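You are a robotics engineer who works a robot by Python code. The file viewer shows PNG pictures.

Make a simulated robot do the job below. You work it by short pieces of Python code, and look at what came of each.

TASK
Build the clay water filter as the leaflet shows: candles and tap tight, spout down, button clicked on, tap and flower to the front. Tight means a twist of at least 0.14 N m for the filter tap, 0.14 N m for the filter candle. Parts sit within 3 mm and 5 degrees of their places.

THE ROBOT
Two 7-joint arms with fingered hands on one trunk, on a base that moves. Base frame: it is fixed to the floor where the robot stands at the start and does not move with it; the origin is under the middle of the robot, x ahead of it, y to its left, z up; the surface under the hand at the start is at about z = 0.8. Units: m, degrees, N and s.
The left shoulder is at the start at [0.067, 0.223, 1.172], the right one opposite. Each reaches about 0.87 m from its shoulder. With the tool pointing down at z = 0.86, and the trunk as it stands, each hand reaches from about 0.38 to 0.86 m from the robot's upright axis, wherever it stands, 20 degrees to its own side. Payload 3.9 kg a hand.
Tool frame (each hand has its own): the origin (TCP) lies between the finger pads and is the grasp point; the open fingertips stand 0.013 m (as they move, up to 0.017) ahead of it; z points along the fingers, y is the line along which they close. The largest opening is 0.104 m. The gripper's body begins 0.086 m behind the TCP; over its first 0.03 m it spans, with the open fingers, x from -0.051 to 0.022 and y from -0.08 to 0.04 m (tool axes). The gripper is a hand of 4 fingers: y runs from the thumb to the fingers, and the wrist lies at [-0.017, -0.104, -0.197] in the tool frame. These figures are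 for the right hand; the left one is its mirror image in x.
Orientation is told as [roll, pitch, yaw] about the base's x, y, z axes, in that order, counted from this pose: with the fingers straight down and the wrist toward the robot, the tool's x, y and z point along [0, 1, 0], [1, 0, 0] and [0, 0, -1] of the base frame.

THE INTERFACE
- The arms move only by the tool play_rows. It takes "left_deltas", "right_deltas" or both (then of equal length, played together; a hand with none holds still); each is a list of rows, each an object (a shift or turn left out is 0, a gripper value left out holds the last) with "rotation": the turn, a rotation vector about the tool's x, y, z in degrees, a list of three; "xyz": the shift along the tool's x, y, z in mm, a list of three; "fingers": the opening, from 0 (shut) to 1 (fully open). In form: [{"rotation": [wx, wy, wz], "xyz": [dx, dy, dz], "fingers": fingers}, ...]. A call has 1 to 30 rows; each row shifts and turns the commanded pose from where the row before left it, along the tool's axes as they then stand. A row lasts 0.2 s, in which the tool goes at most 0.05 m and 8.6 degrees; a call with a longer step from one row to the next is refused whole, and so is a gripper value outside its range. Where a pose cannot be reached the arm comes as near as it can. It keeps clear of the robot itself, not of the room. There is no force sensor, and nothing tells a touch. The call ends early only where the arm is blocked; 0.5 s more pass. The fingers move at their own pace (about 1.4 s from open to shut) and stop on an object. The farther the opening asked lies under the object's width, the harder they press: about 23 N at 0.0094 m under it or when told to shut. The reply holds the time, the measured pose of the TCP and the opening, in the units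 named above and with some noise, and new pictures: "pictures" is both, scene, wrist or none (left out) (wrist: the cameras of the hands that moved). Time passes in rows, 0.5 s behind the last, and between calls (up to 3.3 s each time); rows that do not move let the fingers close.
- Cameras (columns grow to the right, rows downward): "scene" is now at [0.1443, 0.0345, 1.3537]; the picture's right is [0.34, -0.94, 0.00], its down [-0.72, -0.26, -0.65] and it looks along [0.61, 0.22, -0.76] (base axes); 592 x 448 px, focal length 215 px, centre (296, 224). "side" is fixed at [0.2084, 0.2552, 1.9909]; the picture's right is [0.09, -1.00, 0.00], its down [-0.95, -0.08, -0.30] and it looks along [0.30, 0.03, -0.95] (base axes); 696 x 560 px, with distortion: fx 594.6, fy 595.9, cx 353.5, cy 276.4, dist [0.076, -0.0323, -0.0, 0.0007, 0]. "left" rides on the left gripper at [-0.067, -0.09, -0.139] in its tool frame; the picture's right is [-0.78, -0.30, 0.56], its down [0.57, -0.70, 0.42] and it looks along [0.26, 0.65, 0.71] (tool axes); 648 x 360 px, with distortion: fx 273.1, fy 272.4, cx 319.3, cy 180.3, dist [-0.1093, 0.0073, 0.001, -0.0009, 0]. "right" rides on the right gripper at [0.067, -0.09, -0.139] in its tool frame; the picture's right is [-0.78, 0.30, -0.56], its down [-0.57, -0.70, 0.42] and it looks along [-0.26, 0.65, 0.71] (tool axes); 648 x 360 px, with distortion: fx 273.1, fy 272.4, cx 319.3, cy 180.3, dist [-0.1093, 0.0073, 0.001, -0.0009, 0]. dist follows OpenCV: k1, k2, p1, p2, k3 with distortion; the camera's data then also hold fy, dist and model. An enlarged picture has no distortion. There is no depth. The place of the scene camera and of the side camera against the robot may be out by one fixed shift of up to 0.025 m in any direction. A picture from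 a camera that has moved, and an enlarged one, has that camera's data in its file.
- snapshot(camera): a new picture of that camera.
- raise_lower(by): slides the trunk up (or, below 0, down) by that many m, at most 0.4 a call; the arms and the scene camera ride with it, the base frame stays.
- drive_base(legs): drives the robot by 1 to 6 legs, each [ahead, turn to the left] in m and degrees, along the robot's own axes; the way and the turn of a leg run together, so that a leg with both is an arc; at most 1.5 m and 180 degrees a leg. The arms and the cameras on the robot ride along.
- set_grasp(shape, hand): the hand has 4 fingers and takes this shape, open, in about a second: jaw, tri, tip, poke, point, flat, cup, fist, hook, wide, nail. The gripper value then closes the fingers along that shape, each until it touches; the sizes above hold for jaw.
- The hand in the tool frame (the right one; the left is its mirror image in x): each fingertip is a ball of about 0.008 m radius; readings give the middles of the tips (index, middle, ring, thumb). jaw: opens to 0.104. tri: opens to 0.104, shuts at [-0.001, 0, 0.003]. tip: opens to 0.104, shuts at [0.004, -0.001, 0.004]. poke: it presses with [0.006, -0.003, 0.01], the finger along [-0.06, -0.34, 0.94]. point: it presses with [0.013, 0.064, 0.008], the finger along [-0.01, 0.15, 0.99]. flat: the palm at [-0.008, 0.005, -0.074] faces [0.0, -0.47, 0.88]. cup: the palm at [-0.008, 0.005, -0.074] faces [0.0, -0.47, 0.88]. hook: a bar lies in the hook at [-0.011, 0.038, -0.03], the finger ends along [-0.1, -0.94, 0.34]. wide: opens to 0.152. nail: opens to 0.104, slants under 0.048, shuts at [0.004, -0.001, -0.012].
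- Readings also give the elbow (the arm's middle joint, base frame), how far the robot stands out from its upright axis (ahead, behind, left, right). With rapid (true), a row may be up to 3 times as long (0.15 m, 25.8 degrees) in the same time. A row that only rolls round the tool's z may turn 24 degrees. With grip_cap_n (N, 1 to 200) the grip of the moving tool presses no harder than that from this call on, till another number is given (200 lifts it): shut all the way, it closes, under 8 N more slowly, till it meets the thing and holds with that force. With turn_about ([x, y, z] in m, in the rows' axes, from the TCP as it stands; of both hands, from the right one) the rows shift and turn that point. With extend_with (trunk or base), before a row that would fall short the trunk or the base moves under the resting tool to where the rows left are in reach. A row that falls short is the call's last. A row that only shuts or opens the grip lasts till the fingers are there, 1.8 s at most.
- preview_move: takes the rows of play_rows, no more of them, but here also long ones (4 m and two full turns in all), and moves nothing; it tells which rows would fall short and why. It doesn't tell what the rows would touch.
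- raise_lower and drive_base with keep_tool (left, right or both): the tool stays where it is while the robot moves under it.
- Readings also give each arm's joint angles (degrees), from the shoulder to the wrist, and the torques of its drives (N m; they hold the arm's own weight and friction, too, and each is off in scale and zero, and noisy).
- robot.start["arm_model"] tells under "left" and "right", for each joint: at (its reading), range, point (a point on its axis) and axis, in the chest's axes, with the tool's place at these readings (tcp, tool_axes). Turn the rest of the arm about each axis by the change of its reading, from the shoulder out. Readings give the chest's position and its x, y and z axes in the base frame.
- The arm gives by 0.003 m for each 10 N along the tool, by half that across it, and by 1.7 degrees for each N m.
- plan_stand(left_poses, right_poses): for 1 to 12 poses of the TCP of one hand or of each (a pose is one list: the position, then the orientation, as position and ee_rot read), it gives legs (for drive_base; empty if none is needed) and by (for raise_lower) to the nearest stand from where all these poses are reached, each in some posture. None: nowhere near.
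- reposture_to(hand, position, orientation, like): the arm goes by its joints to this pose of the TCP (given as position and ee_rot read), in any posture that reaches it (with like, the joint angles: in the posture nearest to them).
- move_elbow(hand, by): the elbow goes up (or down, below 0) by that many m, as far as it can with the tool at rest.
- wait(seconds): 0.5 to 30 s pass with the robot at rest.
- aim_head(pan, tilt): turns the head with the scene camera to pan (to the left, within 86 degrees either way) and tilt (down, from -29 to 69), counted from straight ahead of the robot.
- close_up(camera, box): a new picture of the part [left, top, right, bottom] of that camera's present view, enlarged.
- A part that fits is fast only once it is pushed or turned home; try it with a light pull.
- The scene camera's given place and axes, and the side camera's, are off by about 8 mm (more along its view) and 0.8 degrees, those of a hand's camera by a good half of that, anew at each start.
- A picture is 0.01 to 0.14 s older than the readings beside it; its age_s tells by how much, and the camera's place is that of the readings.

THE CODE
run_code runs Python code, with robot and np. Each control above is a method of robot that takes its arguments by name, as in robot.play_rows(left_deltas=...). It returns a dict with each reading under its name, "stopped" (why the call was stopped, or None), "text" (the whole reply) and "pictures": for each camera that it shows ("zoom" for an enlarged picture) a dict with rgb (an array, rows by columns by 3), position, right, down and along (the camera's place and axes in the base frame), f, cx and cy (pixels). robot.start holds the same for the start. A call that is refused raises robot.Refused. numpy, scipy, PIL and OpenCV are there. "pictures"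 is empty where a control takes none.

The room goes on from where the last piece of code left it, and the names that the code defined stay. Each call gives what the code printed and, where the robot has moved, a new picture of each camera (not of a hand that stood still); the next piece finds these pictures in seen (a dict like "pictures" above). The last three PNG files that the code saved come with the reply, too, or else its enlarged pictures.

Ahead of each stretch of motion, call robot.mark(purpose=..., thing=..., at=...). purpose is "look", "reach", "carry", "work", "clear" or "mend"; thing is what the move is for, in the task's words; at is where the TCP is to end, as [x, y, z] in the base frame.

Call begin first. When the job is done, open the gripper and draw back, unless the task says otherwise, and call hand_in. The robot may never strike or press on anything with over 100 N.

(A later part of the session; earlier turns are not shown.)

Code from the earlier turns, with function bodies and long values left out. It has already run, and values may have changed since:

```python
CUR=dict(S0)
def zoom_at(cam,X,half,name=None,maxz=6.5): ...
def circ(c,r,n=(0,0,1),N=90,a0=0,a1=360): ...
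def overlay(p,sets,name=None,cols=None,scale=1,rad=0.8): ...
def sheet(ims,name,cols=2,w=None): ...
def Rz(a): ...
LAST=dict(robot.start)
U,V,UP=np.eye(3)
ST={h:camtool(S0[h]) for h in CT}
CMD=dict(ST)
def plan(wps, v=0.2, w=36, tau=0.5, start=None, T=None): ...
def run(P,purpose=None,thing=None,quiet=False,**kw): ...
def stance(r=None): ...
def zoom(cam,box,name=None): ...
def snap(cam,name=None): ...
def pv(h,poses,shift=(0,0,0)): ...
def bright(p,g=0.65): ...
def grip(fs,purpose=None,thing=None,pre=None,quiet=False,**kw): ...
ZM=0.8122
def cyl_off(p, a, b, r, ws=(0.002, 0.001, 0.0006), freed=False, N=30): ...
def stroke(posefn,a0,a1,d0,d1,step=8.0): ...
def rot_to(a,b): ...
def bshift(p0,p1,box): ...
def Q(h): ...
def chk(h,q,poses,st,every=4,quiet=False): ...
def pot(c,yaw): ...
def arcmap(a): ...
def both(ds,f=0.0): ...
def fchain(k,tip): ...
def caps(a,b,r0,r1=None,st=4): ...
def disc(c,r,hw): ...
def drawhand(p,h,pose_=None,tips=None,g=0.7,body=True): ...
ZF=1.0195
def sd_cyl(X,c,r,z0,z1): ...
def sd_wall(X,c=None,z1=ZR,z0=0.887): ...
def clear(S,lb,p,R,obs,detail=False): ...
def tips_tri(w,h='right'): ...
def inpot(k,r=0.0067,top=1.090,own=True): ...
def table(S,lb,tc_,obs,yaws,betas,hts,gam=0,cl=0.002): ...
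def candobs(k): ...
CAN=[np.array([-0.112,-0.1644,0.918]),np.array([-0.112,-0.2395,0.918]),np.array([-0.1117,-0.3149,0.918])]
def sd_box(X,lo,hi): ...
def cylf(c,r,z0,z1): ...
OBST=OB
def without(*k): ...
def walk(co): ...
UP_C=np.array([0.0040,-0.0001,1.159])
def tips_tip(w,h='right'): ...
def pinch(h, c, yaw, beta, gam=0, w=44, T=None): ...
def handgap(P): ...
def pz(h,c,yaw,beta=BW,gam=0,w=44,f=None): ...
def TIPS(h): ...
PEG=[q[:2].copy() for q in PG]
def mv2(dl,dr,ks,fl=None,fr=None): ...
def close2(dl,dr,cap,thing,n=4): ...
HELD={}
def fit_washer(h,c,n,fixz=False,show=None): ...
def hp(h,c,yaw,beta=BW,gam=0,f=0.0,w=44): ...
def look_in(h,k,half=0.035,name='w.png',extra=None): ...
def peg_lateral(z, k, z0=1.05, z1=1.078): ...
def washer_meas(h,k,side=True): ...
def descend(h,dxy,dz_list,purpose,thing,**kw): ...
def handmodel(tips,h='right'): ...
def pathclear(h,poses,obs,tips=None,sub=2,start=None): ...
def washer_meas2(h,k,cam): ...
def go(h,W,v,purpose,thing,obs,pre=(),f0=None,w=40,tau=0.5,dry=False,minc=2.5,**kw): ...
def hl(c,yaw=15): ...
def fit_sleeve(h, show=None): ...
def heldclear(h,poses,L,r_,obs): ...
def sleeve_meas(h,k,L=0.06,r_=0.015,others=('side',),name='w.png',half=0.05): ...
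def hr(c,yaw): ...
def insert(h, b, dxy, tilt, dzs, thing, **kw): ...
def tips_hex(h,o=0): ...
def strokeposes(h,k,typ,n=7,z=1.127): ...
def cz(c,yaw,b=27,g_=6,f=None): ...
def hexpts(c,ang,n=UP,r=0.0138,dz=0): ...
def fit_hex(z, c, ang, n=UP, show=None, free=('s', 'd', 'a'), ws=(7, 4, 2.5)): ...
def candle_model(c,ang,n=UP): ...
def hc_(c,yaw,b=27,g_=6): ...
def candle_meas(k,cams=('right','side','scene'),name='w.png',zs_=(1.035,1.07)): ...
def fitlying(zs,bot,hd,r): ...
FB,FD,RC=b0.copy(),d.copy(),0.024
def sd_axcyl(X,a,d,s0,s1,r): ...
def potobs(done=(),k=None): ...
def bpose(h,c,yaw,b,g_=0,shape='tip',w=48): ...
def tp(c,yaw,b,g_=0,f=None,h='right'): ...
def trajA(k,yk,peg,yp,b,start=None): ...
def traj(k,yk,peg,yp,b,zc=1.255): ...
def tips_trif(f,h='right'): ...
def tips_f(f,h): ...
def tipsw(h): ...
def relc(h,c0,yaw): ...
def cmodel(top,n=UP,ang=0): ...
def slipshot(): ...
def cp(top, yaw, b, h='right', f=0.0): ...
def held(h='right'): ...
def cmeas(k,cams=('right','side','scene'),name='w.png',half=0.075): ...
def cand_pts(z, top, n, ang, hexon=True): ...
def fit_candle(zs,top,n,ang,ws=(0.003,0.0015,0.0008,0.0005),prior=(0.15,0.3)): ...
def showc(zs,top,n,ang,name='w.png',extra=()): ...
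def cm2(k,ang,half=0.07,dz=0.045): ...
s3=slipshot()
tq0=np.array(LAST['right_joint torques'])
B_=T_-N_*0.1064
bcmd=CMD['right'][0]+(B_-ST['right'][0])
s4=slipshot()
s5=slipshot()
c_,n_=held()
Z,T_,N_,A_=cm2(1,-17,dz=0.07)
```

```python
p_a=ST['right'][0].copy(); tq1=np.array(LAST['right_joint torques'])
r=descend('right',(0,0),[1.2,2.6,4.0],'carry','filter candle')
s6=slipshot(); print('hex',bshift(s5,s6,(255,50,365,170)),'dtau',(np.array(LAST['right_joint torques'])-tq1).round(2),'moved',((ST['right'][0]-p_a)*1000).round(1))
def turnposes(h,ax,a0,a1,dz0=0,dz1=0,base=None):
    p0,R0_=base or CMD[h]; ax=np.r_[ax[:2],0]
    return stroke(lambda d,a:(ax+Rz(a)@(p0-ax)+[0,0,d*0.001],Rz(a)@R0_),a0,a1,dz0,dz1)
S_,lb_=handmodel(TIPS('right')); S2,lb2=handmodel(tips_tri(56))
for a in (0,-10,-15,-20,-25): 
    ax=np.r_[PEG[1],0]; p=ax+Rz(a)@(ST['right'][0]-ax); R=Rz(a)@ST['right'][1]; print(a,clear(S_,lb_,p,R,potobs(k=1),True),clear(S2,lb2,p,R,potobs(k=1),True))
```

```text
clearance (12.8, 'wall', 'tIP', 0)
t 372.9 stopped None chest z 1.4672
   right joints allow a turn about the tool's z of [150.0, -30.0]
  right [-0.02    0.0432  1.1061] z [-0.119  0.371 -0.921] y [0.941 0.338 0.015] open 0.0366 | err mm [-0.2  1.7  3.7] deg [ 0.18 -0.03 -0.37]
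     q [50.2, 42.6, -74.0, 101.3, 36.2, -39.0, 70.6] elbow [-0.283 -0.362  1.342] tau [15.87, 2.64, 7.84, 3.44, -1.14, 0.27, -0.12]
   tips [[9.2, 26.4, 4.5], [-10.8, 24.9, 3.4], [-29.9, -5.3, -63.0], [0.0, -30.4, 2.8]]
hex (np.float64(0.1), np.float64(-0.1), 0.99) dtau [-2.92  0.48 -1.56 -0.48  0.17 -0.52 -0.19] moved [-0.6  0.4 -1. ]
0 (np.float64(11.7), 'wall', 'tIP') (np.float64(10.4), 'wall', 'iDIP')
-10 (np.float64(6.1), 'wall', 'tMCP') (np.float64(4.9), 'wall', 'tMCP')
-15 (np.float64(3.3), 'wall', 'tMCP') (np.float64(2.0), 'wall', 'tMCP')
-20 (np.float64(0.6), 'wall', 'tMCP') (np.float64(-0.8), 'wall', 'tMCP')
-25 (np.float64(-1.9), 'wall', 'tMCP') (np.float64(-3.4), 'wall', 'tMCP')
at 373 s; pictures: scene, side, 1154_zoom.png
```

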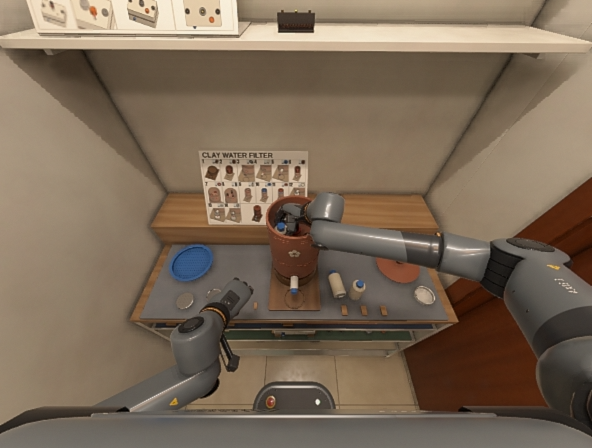

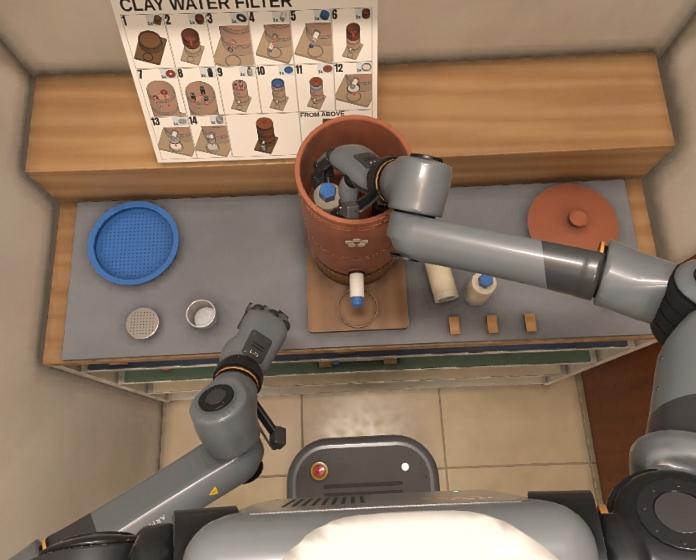

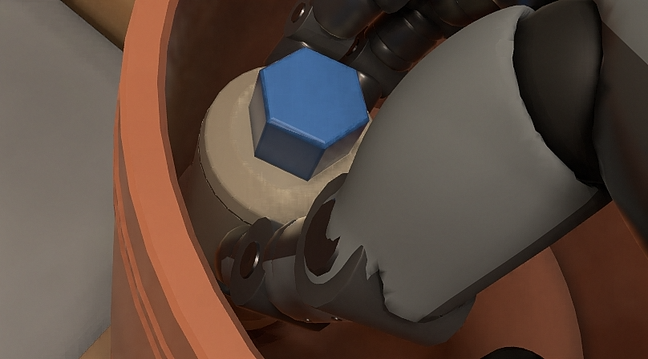

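```python
TRI48=np.array([[8.9,26.8,3.8],[-10.7,26.0,3.8],[-29.9,-5.3,-63.0],[0,-30.4,2.8]])
def tips_tri(w,h='right'):
    a=w/2+4.4; k=(a-28.4)/12.2
    T=np.array([[8.9+1.5*k,a-1.6+1.1*min(max(k,0),1),3.9],[-10.7-0.4*k,a-2.4+1.9*min(max(k,0),1),3.8],[-29.8,-6.3,-58],[0.2,-a-2.0+1.4*min(max(k,0),1),2.9]])
    if h=='left': T[:,0]*=-1
    return T
def tips_trif(f,h='right'): return tips_tri(104*f+16.8-8.8,h)
def bpose(h,c,yaw,b,g_=0,shape='tri',w=48):
    T=np.array([[-0.7,27.5,3.8],[0,0,0],[0,0,0],[-0.1,-29.0,2.8]])
    if h=='left': T[:,0]*=-1
    return pinch(h,c,yaw,b,g_,T=T)
CT_={1:1.1363}
def potobs(k=None):
    o={'wall':sd_wall}
    for j in range(3):
        if j in CT_:
            if j!=k: o['body%d'%j]=cylf(PEG[j],0.024,ZF,CT_[j]-0.019)
            if j!=k: o['hex%d'%j]=cylf(PEG[j],0.0142,ZF,CT_[j])
        elif j!=k: o['sl%d'%j]=cylf(PEG[j],0.015,ZF,1.09)
    return o
SP=0.072
for b in (15,20,24,28):
    row=[]
    for y in (-25,-20,-15,-10,-5):
        S_,lb_=handmodel(tips_trif(0.49)); o=potobs(2); o['own']=cylf(PEG[2],0.0142,ZF,1.1363); row.append(clear(S_,lb_,*bpose('right',np.r_[PEG[2],1.03+SP],y,b),o,True))
    print(b,[(float(a),b_,c_) for a,b_,c_ in row])
c=np.r_[CAN[1][:2],ZM+SP]
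for b in (20,24):
    up=CMD['right'][0]+[0,0,0.10]
    W=[(up,CMD['right'][1]),tp([-0.09,-0.17,1.17],20,0),tp(c+[0,0,0.08],20,b),tp(c,20,b),tp(c+[0,0,0.12],20,b),tp([-0.09,-0.16,1.23],15,b),tp([-0.04,-0.07,1.258],5,b),tp(np.r_[PEG[2],1.245],-5,b),tp(np.r_[PEG[2],1.185],-15,b),tp(np.r_[PEG[2],1.10],-15,b)]
    print(b,pv('right',W))
    chk('right',Q('right'),plan({'right':W},v=0.25)['right'],stance(),every=4)
```

```text
15 [(0.8, 'wall', 'rPIP'), (2.3, 'wall', 'rPIP'), (3.2, 'wall', 'tMCP'), (0.4, 'wall', 'tMCP'), (-2.2, 'wall', 'tMCP')]
20 [(4.3, 'wall', 'mPIP'), (6.0, 'wall', 'rPIP'), (5.6, 'wall', 'tMCP'), (2.7, 'wall', 'tMCP'), (-0.1, 'wall', 'tMCP')]
24 [(5.1, 'wall', 'mDIP'), (7.2, 'own', 'rPIP'), (7.1, 'wall', 'tIP'), (4.3, 'wall', 'tMCP'), (1.4, 'wall', 'tMCP')]
28 [(5.9, 'wall', 'mDIP'), (6.9, 'own', 'rPIP'), (6.9, 'own', 'rPIP'), (5.5, 'wall', 'tIP'), (2.8, 'wall', 'tMCP')]
20 every row is in reach
   r 0 [ 51.  43. -74. 102.  37. -40.  70.] e 0.0000 elbow [-0.28 -0.37  1.35]
   r 4 [ 54.  61. -70. 122.  43. -50.  68.] e 0.0000 elbow [-0.31 -0.43  1.41]
   r 8 [ 39.  78. -75. 130.  19. -49.  67.] e 0.0000 elbow [-0.39 -0.49  1.43]
   r 12 [ 24.  59. -81. 100. -15. -46.  75.] e 0.0000 elbow [-0.41 -0.45  1.32]
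   r 16 [ 30.  70. -78. 121.  -2. -58.  67.] e 0.0000 elbow [-0.4  -0.48  1.37]
   r 20 [ 49.  66. -67. 136.  26. -85.  62.] e 0.0000 elbow [-0.33 -0.45  1.41]
   r 24 [  66.   35.  -72.  108.   33. -105.   79.] e 0.0000 elbow [-0.24 -0.31  1.39]
   r 28 [ 60.  27. -82.  93.  27. -98.  90.] e 0.0000 elbow [-0.24 -0.28  1.35]
right worst err 0.0000 margin 7.40
24 every row is in reach
   r 0 [ 51.  43. -74. 102.  37. -40.  70.] e 0.0000 elbow [-0.28 -0.37  1.35]
   r 4 [ 54.  61. -70. 122.  43. -50.  68.] e 0.0000 elbow [-0.31 -0.43  1.41]
   r 8 [ 40.  78. -75. 130.  18. -50.  67.] e 0.0000 elbow [-0.39 -0.49  1.42]
   r 12 [ 26.  58. -83.  99. -17. -51.  74.] e 0.0000 elbow [-0.4  -0.45  1.31]
   r 16 [ 30.  68. -79. 121.  -4. -62.  66.] e 0.0000 elbow [-0.4  -0.47  1.36]
   r 20 [ 49.  63. -67. 135.  23. -90.  60.] e 0.0000 elbow [-0.33 -0.44  1.4 ]
   r 24 [  65.   32.  -72.  105.   31. -109.   76.] e 0.0000 elbow [-0.23 -0.3   1.39]
   r 28 [  60.   24.  -82.   90.   27. -100.   87.] e 0.0000 elbow [-0.24 -0.27  1.35]
right worst err 0.0000 margin 6.40
at 373 s; pictures: scene, side
```

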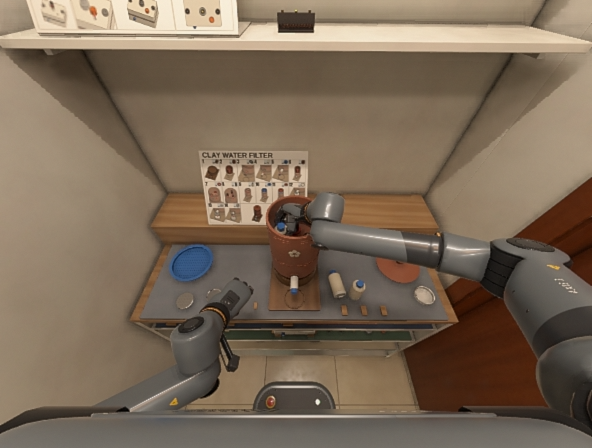

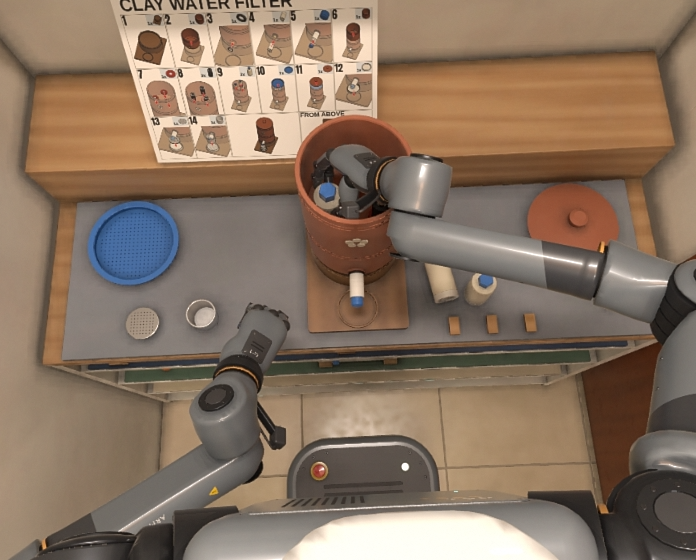

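```python
r=grip({'right':0.5},'clear','filter candle',pre={'right':[0,0,0.0025]})
s7=slipshot(); print('hex',bshift(s6,s7,(255,50,365,170)))
assert TIPS('right')[3,1]<-33 and TIPS('right')[0,1]>31
ob=dict(OBST); ob.pop('c2'); ob.pop('h2'); OBST.pop('c2'); OBST.pop('h2'); ob['c1']=cylf(CAN[1][:2],0.021,ZM,0.9025); ob.update(potobs()); ob['body1']=cylf(PEG[1],0.020,ZF,1.117)
p0,R0_=CMD['right']
W=[(p0+[0,0,0.045],R0_,0.5),(p0+[0.003,-0.015,0.095],R0_,0.55),tp([-0.09,-0.16,1.19],20,0,f=0.6),tp(c+[0,-0.005,0.13],20,21,f=0.6),tp(c+[0,0,0.055],20,24,f=0.6),tp(c,20,24,f=0.6)]
P=go('right',W,[0.08,0.15,0.25,0.25,0.16,0.08],'reach','filter candle',ob,w=42)
CUR['side']=snap('side'); relc('right',c,20)
zr=zoom_at('right',c+[0,0,-0.01],0.06,maxz=8); zs=zoom_at('side',c,0.06,maxz=8); zc_=zoom_at('scene',c,0.06,maxz=8)
for z in (zr,zs,zc_):
    o=cyl_off(z,c+[0,0,-0.055],c+[0,0,0.005],RC,ws=(0.003,0.0015,0.0007),freed=True)
    if o: print(z['cam'],o[0].round(2),o[1].round(2),len(o[2]))
zp=zoom_at('side',np.r_[PEG[1],1.125],0.05,maxz=8)
sheet([overlay(bright(z,0.7),[cmodel(CAN[1]),tipsw('right')],rad=1.2) for z in (zr,zs,zc_)]+[overlay(bright(zp,0.7),[cmodel(np.r_[PEG[1],1.1363],ang=-16)[:120]])],'w.png')
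```

```text
t 374.4 stopped None chest z 1.4671
   right joints allow a turn about the tool's z of [150.0, -30.0]
  right [-0.0201  0.0433  1.106 ] z [-0.119  0.37  -0.921] y [0.941 0.338 0.014] open 0.0521 | err mm [-0.2  1.8  1. ] deg [ 0.15 -0.01 -0.37]
     q [50.1, 42.6, -73.9, 101.4, 36.1, -39.1, 70.6] elbow [-0.287 -0.364  1.341] tau [17.38, 3.1, 8.45, 4.48, -1.18, 0.4, 0.03]
   tips right [[9.5, 34.2, 4.4], [-11.6, 33.8, 4.3], [-30.2, -6.5, -54.9], [0.4, -35.4, 3.4]]
hex (np.float64(0.5), np.float64(-0.2), 0.93)
21 every row is in reach (6.3, 'body1', 'itip', 0)
right worst err 0.0000 margin 9.67
t 379.1 stopped None chest z 1.4675
   right joints allow a turn about the tool's z of [150.0, -70.0]
  right [-0.1114 -0.2365  0.8875] z [ 0.152 -0.376 -0.914] y [0.935 0.356 0.009] open 0.0616 | err mm [0.5 1.2 0.4] deg [ 0.    0.17 -0.14]
     q [25.1, 52.4, -85.3, 89.4, -20.8, -47.1, 79.3] elbow [-0.396 -0.426  1.293] tau [10.46, 5.32, 5.25, 3.49, -1.01, -0.45, 0.13]
[[10.4, 38.3, 4.1], [-11.0, 39.1, 3.7], [-29.6, -6.7, -53.8], [-0.8, -39.3, 2.5]]
    i along 39.8 across 11.0 up -4.3  radial 41.3
    m along 40.8 across -8.4 up 4.7  radial 41.7
    r along -5.6 across -2.7 up 64.4  radial 6.2
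    t along -37.7 across 0.3 up 1.0  radial 37.7
right [-0.54 -0.84  0.  ] [-0.7  -0.55] 35
side [-0.64 -0.77  0.  ] [-3.91  1.04] 15
scene [-0.58 -0.81  0.  ] [ 0.23 -0.74] 22
at 379 s; pictures: scene, right, side, w.png
```

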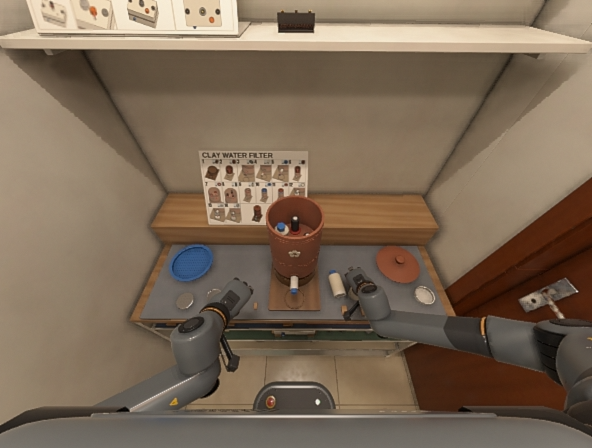

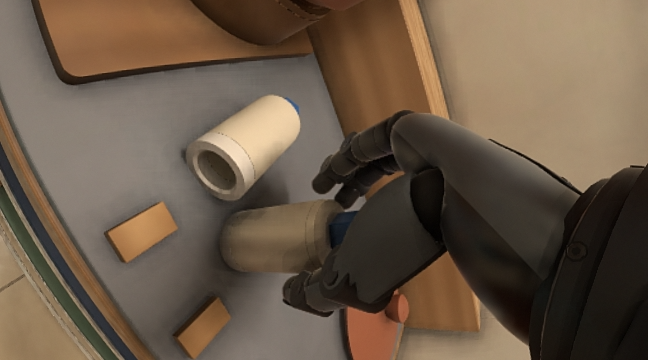

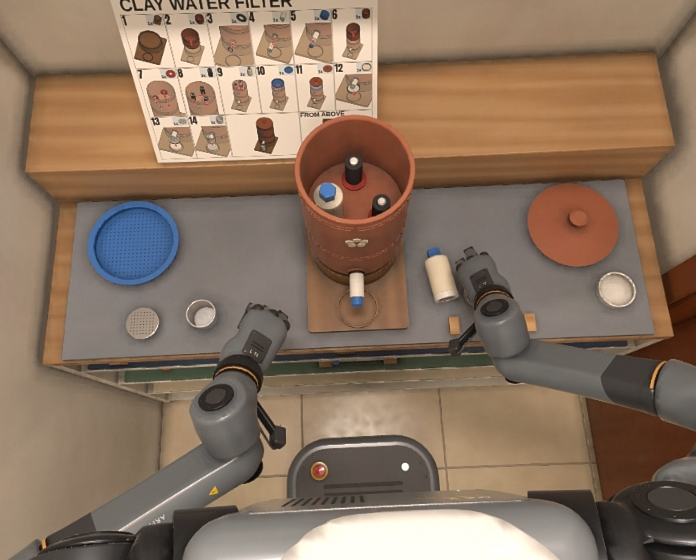

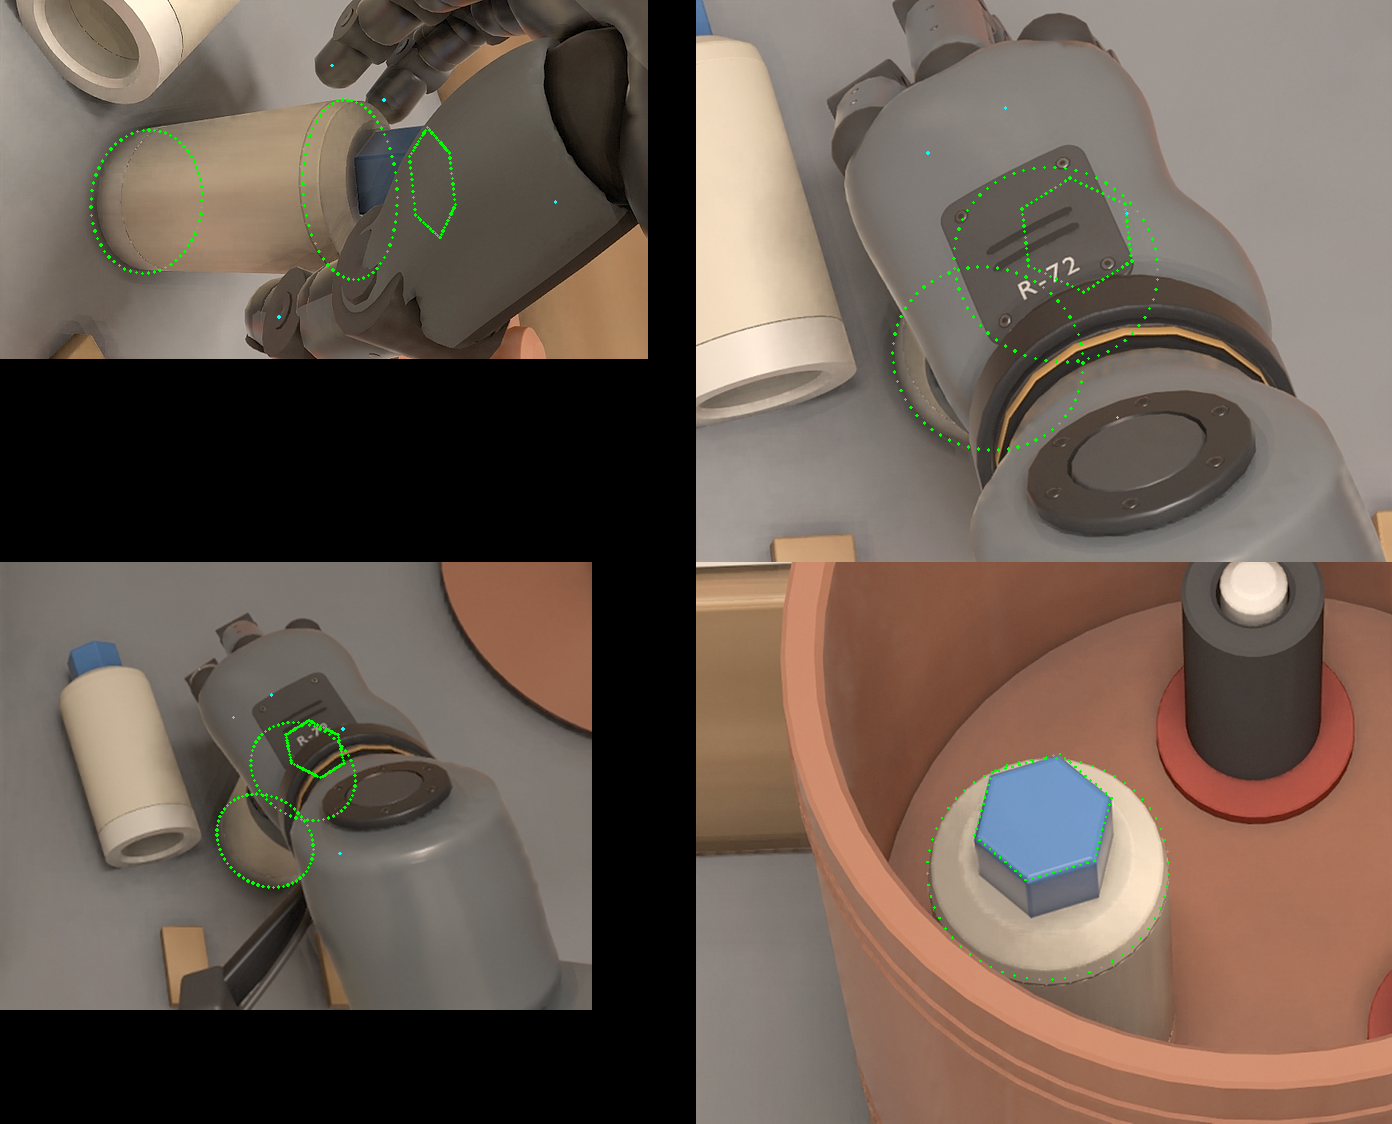

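```python
def ea(y): a=np.radians(y); return np.array([np.cos(a),np.sin(a),0]),np.array([-np.sin(a),np.cos(a),0])
e1,e2=ea(20); zr0=zr
r=close2(None,-0.8*e1-0.4*e2,16,'filter candle',n=2)
relc('right',c,20)
zr=zoom_at('right',c+[0,0,-0.01],0.06,maxz=8)
for z in (zr0,zr):
    T_,N_,A_,k1,k2=fit_candle([z],CAN[1],UP,0,prior=(1.0,0.3)); print(((T_-CAN[1])*1000).round(1),np.degrees(N_[:2]).round(2),k1,k2)
def slipshot(): return zoom('right',[195,170,447,310])
s0=slipshot()
sheet([overlay(bright(z,0.7),[cmodel(CAN[1]),tipsw('right')],rad=1.2) for z in (zr0,zr)]+[bright(s0,0.7)],'w.png')
```

```text
t 381.8 stopped None chest z 1.4675
   right joints allow a turn about the tool's z of [150.0, -70.0]
  right [-0.1116 -0.2364  0.8872] z [ 0.152 -0.376 -0.914] y [0.935 0.356 0.009] open 0.0373 | err mm [1.  1.9 0.1] deg [ 0.05  0.2  -0.12]
     q [25.0, 52.4, -85.3, 89.4, -20.8, -47.0, 79.3] elbow [-0.396 -0.426  1.293] tau [11.28, 4.96, 5.31, 3.66, -1.11, -0.58, 0.07]
[[9.1, 24.6, 4.3], [-10.8, 26.7, 3.0], [-29.9, -7.0, -61.7], [0.8, -30.6, 2.9]] [[-0.0908, -0.2214, 0.8798], [-0.14, -0.2477, 0.8839]]
    i along 26.1 across 9.7 up -4.4  radial 27.8
    m along 28.3 across -7.9 up 4.8  radial 29.4
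    r along -6.1 across 0.3 up 71.4  radial 6.1
    t along -29.1 across 1.9 up -0.3  radial 29.1
[ 0.4  0.6 -1. ] [-1.2  0.6] 83 88
[ 0.4  0.6 -0.8] [-1.2   0.86] 81 87
at 382 s; pictures: scene, right, side, w.png
```

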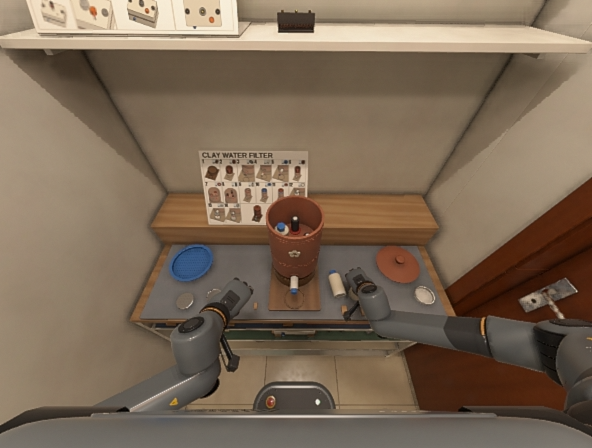

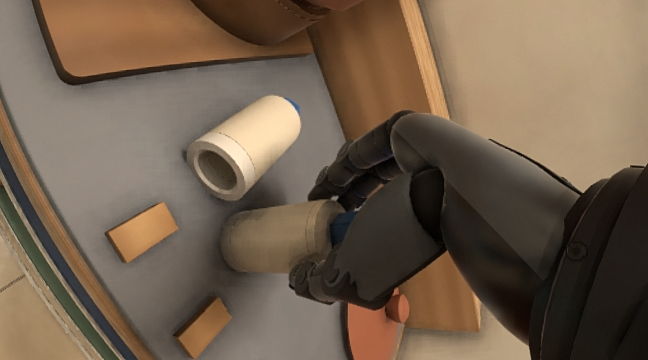

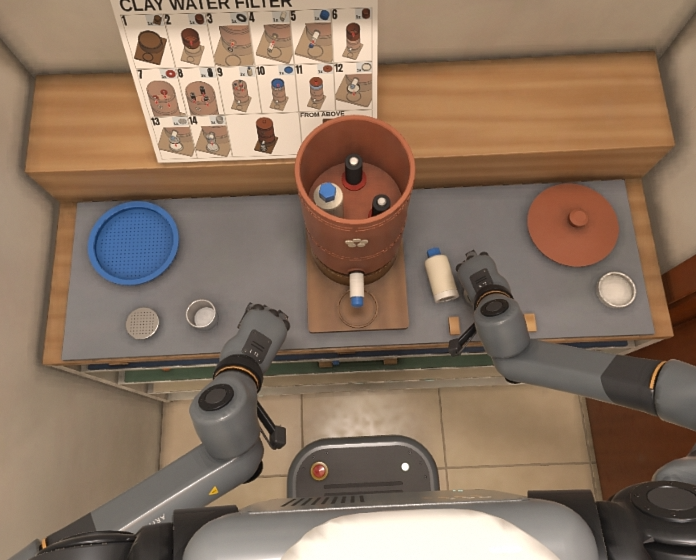

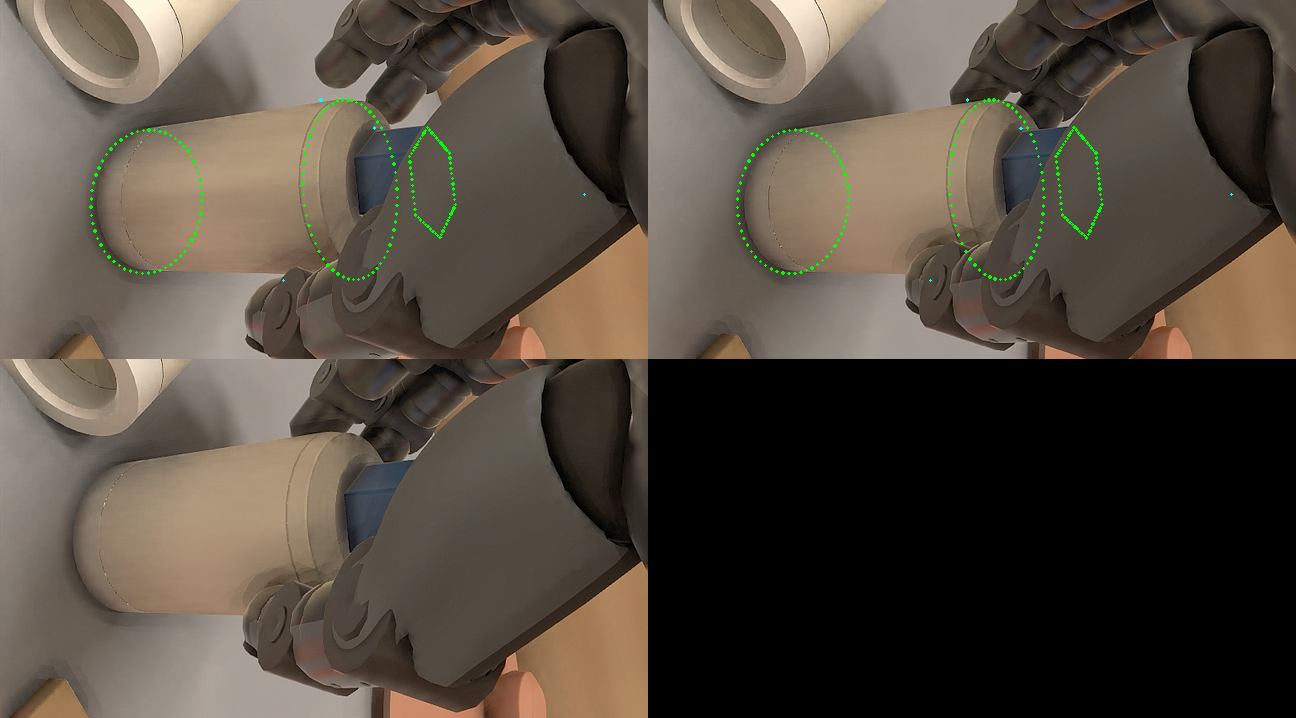

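```python
top=CAN[1]+[0.0004,0.0005,0]; HELD['right']=(ST['right'][1].T@(top-ST['right'][0]),ST['right'][1].T@UP)
OBST.pop('c1'); OBST.pop('h1'); ob=dict(OBST); ob.update(potobs(2)); pk_=PEG[2]
W=[cp([-0.112,-0.2395,0.94],20,24),cp([-0.112,-0.23,1.05],20,24),cp([-0.085,-0.17,1.265],15,24),cp([-0.055,-0.10,1.292],8,24),cp([pk_[0]+0.002,pk_[1]+0.004,1.290],-3,24),cp(np.r_[pk_,1.255],-12,24),cp(np.r_[pk_,1.215],-17,24)]
P=go('right',W,[0.06,0.22,0.25,0.2,0.15,0.1,0.07],'carry','filter candle',ob,dry=True)
hcl=heldclear('right',P['right'],0.1064,RC,{k:v for k,v in ob.items() if k not in ('mat','fallen')}); print(hcl)
```

```text
21 every row is in reach (22.2, 'wall', 'ttip', 20)
   r 0 [ 25.  52. -85.  90. -21. -47.  79.] e 0.0000 elbow [-0.4  -0.43  1.29]
   r 8 [ 42.  69. -71. 135.  15. -79.  60.] e 0.0000 elbow [-0.36 -0.47  1.4 ]
   r 16 [  68.   30.  -74.  102.   35. -109.   80.] e 0.0000 elbow [-0.23 -0.29  1.4 ]
   r 20 [  68.   28.  -79.   97.   36. -108.   87.] e 0.0000 elbow [-0.23 -0.28  1.39]
right worst err 0.0000 margin 5.87
not run
(10.3, 'wall', 17)
at 382 s; pictures: scene, side
```

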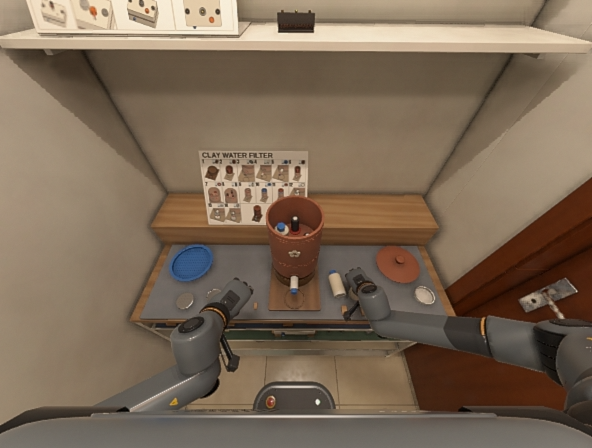

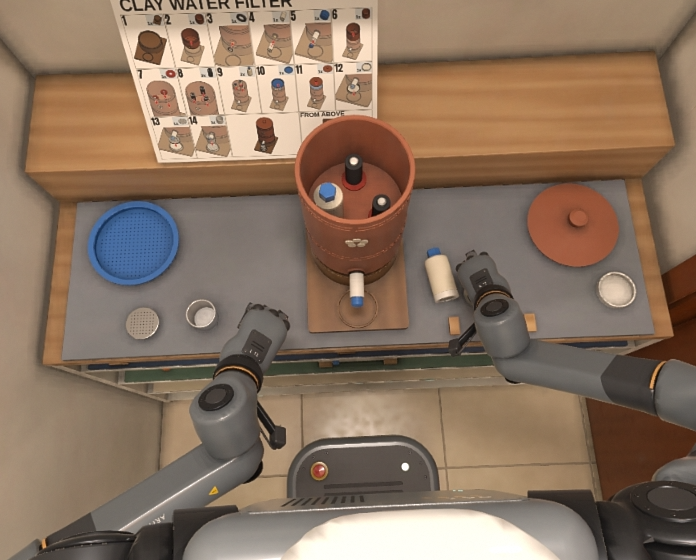

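```python
run(P,'carry','filter candle'); print(TIPS('right').round(1).tolist())
CUR['side']=snap('side'); s2=slipshot(); print('shoulder',bshift(s0,s2,(270,90,400,190)),'bottom',bshift(s0,s2,(65,120,150,250)))
Z=cmeas(2)
sheet([bright(s0,0.7),bright(s2,0.7)],'h.png')
```

```text
t 386.5 stopped None chest z 1.4666
   right joints allow a turn about the tool's z of [80.0, -160.0]
  right [-0.0178 -0.0391  1.1846] z [-0.108 -0.389 -0.915] y [ 0.96  -0.281  0.006] open 0.0370 | err mm [1.7 1.8 1.1] deg [ 0.13  0.15 -0.3 ]
     q [65.0, 27.3, -75.1, 96.8, 32.4, -109.5, 84.4] elbow [-0.231 -0.276  1.374] tau [18.56, 1.47, 7.79, 2.66, -1.69, -0.55, -0.01]
[[9.1, 24.6, 4.3], [-10.8, 26.7, 3.0], [-30.6, -4.9, -63.1], [-0.4, -29.8, 2.9]]
shoulder (np.float64(4.3), np.float64(-3.8), 0.83) bottom (np.float64(-0.8), np.float64(9.4), 0.87)
model bottom minus peg mm [ 1.5  2.  19.7] tilt [ 0.1 -0.1]
right sleeve (array([-0.94, -0.33,  0.  ]), np.float64(0.89), 52) candle (array([-0.94, -0.33,  0.  ]), array([-0.4 , -2.01]), 31)
side sleeve None candle (array([-0.16, -0.99,  0.  ]), array([ 4.03, -0.09]), 35)
scene sleeve (array([-0.1 , -0.99,  0.  ]), np.float64(0.0), 6) candle None
at 386 s; pictures: scene, right, side, w.png, h.png
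```

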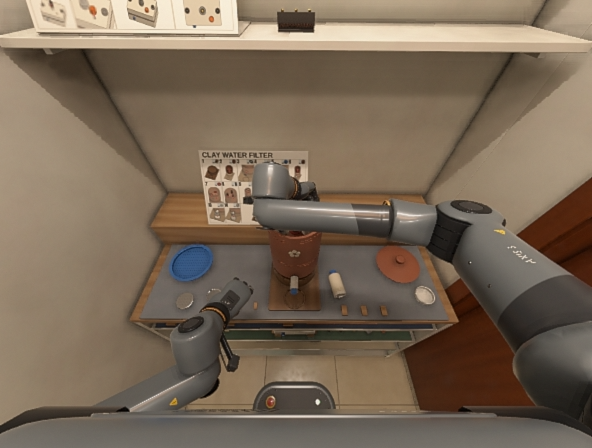

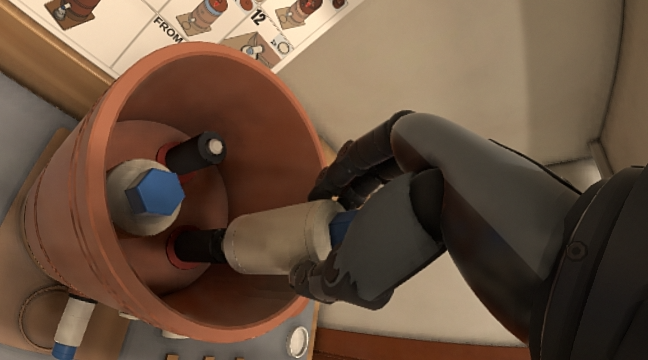

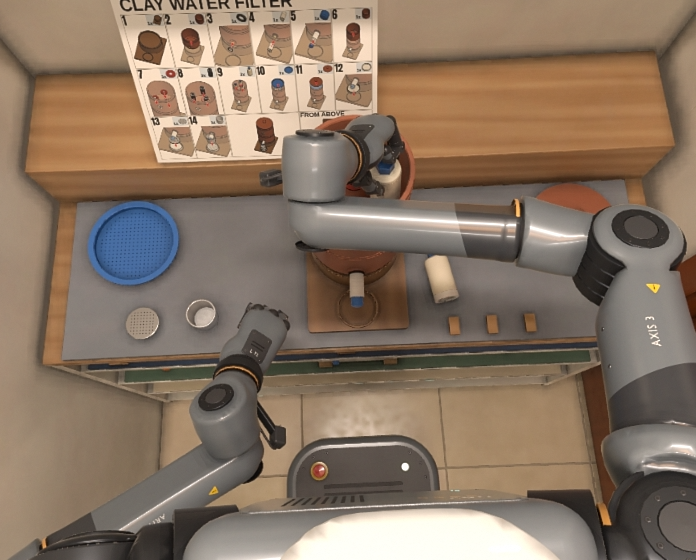

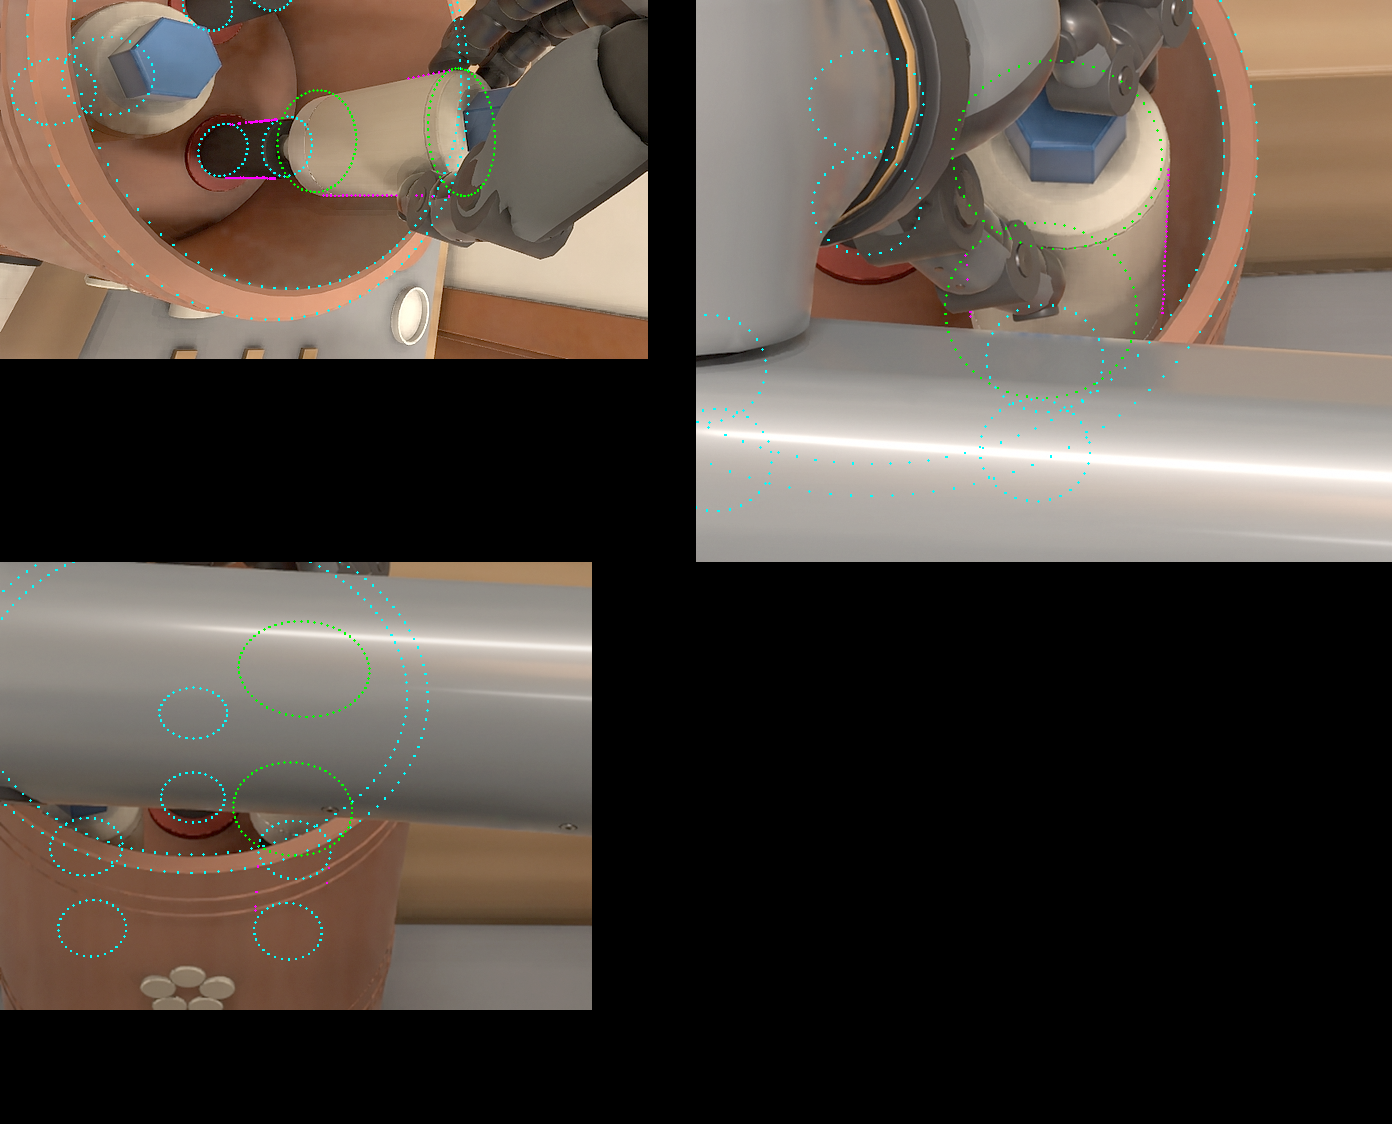

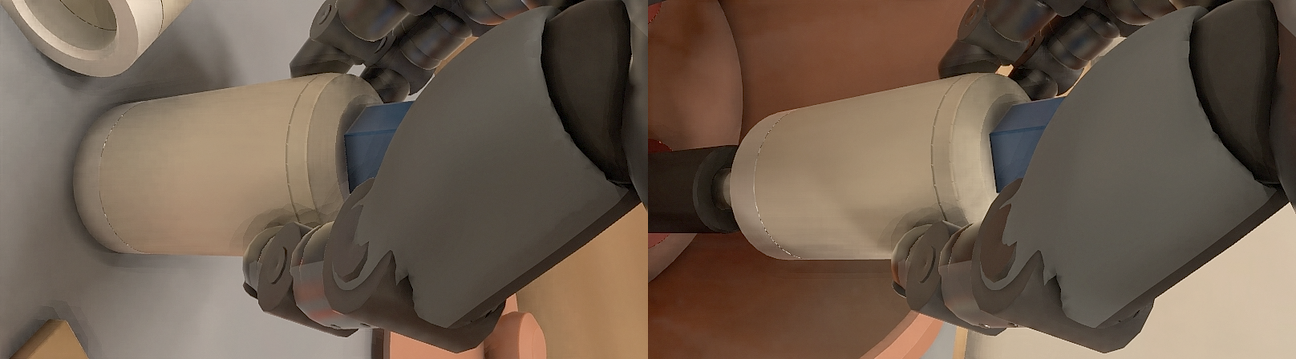

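```python
c_,n_=held(); e1,e2=ea(-17); n0=n_+e2*0.07; n0/=np.linalg.norm(n0); t0=c_-n_*0.035+n0*0.035
s3=slipshot(); print('creep',bshift(s2,s3,(270,90,400,190)),bshift(s2,s3,(75,120,150,250)))
Z={'right':zoom_at('right',c_-n_*0.06,0.065,maxz=8),'side':zoom_at('side',c_-n_*0.05,0.06,maxz=8)}
for cs in (['side'],['right'],['right','side']):
    T_,N_,A_,k1,k2=fit_candle([Z[c] for c in cs],t0,n0,-37,prior=(0.5,0.3)); B_=T_-N_*0.1064
    print(cs,'top',((T_-np.r_[PEG[2],1.215])*1000).round(1),'bottom',((B_[:2]-PEG[2])*1000).round(1),np.degrees(N_[:2]).round(2),round(A_,1),k1,k2)
showc(list(Z.values()),T_,N_,A_,extra=[np.vstack([circ(np.r_[PEG[2],zz],0.015,N=30) for zz in (1.0235,1.0835)]+[circ(np.r_[PEG[2],1.09],0.007,N=20),circ(UP_C,0.084,N=120),circ(UP_C,0.092,N=120)])])
```

```text
creep (np.float64(-0.0), np.float64(0.0), 1.0) (np.float64(-0.0), np.float64(0.0), 1.0)
['side'] top [-11.3   4.2  28.8] bottom [-11.2  -1.6] [-0.09  3.12] -63.3 68 93
['right'] top [1.8 2.9 0.6] bottom [ 1.3 -4.3] [0.28 3.87] -25.8 85 92
['right', 'side'] top [ 2.9  1.3 -0.2] bottom [ 1.3 -4.7] [0.88 3.21] -25.9 155 181
at 386 s; pictures: w.png
```

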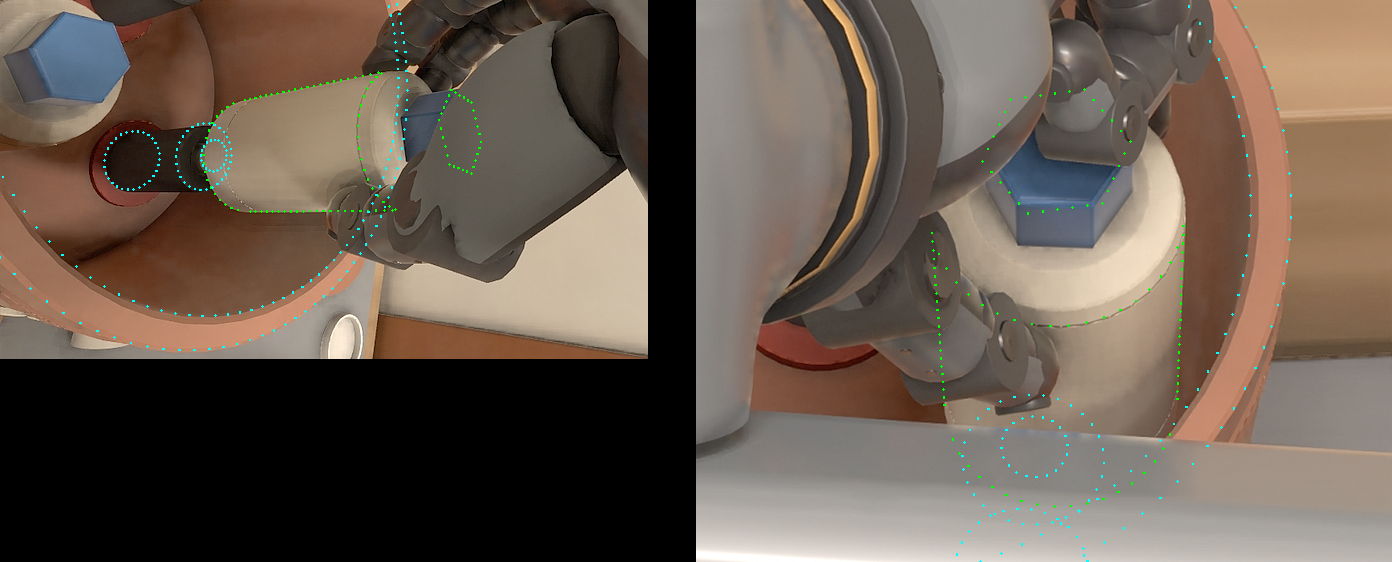

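```python
HELD['right']=(ST['right'][1].T@(T_-ST['right'][0]),ST['right'][1].T@N_)
bcmd=CMD['right'][0]+(B_-ST['right'][0])
Rn=rot_to(N_,UP)@ST['right'][1]; S_,lb_=handmodel(TIPS('right')); S2,lb2=handmodel(tips_trif(0.47))
for dy in (0,-2,-4):
    Rf=Rz(dy)@Rn; pf=np.r_[PEG[2],1.135]-Rf@HELD['right'][0]; print(dy,clear(S_,lb_,pf,Rf,potobs(2),True),clear(S2,lb2,pf,Rf,potobs(2),True))
r=insert('right',bcmd,(-1.6,4.0),(0.88,3.25),[2,7,13,17,18.5],'filter candle')
CUR['side']=snap('side')
def cm2(k,ang,cams=('right','side'),half=0.065,dz=0.045):
    c_,n_=held(); b_=c_-n_*0.1064; print('model bottom',((b_-np.r_[PEG[k],1.0235])*1000).round(1),'tilt',np.degrees(n_[:2]).round(2))
    Z={cm:zoom_at(cm,b_+[0,0,dz],half,maxz=8) for cm in cams}
    for cs in (cams[:1],cams):
        T_,N_,A_,k1,k2=fit_candle([Z[c] for c in cs],c_,n_,ang,prior=(0.5,0.3),ws=(0.002,0.001,0.0006)); B_=T_-N_*0.1064
        print(cs,'top',((T_-np.r_[PEG[k],1.13])*1000).round(1),'bottom',((B_[:2]-PEG[k])*1000).round(1),np.degrees(N_[:2]).round(2),round(A_,1),k1,k2)
    so=cyl_off(Z['right'],np.r_[PEG[k],1.03],np.r_[PEG[k],1.07],0.015,ws=(0.003,0.0015,0.0008))
    if so: print('sleeve',so[0].round(2),so[1][0].round(2),len(so[2]),'candle bottom that way %.2f'%((B_[:2]-PEG[k])@so[0][:2]*1000))
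    showc(list(Z.values()),T_,N_,A_,extra=[np.vstack([circ(np.r_[PEG[k],zz],0.015,N=30) for zz in (1.0235,1.0835)]+[circ(UP_C,0.084,N=120),circ(UP_C,0.092,N=120)])]); return Z,T_,N_,A_
Z,T_,N_,A_=cm2(2,-37)
s4=slipshot(); print('creep',bshift(s2,s4,(270,90,400,190)),bshift(s2,s4,(75,120,150,250)))
```

```text
0 (np.float64(10.6), 'wall', 'tMCP') (np.float64(8.5), 'wall', 'tMCP')
-2 (np.float64(10.1), 'wall', 'rPIP') (np.float64(9.5), 'wall', 'rPIP')
-4 (np.float64(9.5), 'wall', 'rPIP') (np.float64(8.8), 'wall', 'rPIP')
clearance (11.1, 'wall', 'ttip', 4)
t 387.6 stopped None chest z 1.4666
   right joints allow a turn about the tool's z of [90.0, -170.0]
  right [-0.0206 -0.0404  1.1669] z [-0.092 -0.336 -0.937] y [ 0.96  -0.279  0.006] open 0.0370 | err mm [1.7 0.9 1.5] deg [ 0.15  0.09 -0.14]
     q [62.2, 28.7, -75.1, 98.5, 30.3, -106.4, 86.5] elbow [-0.239 -0.285  1.364] tau [18.08, 0.95, 8.52, 3.17, -1.67, -0.47, 0.08]
   tips [[9.1, 24.6, 4.3], [-10.8, 26.7, 3.0], [-30.6, -4.9, -63.1], [-0.4, -29.8, 2.9]]
model bottom [-0.2 -1.6 67. ] tilt [-0.08 -0.05]
('right',) top [-1.  -0.4 67.9] bottom [-0.4 -1.4] [-0.29  0.52] -26.1 82 89
('right', 'side') top [-0.6 -0.2 68.1] bottom [-0.6 -1.3] [0.02 0.56] -24.6 132 170
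sleeve [-0.92 -0.38  0.  ] 0.85 52 candle bottom that way 1.03
creep (np.float64(-0.2), np.float64(0.1), 0.97) (np.float64(0.3), np.float64(-0.3), 0.8)
at 388 s; pictures: scene, right, side, w.png
```

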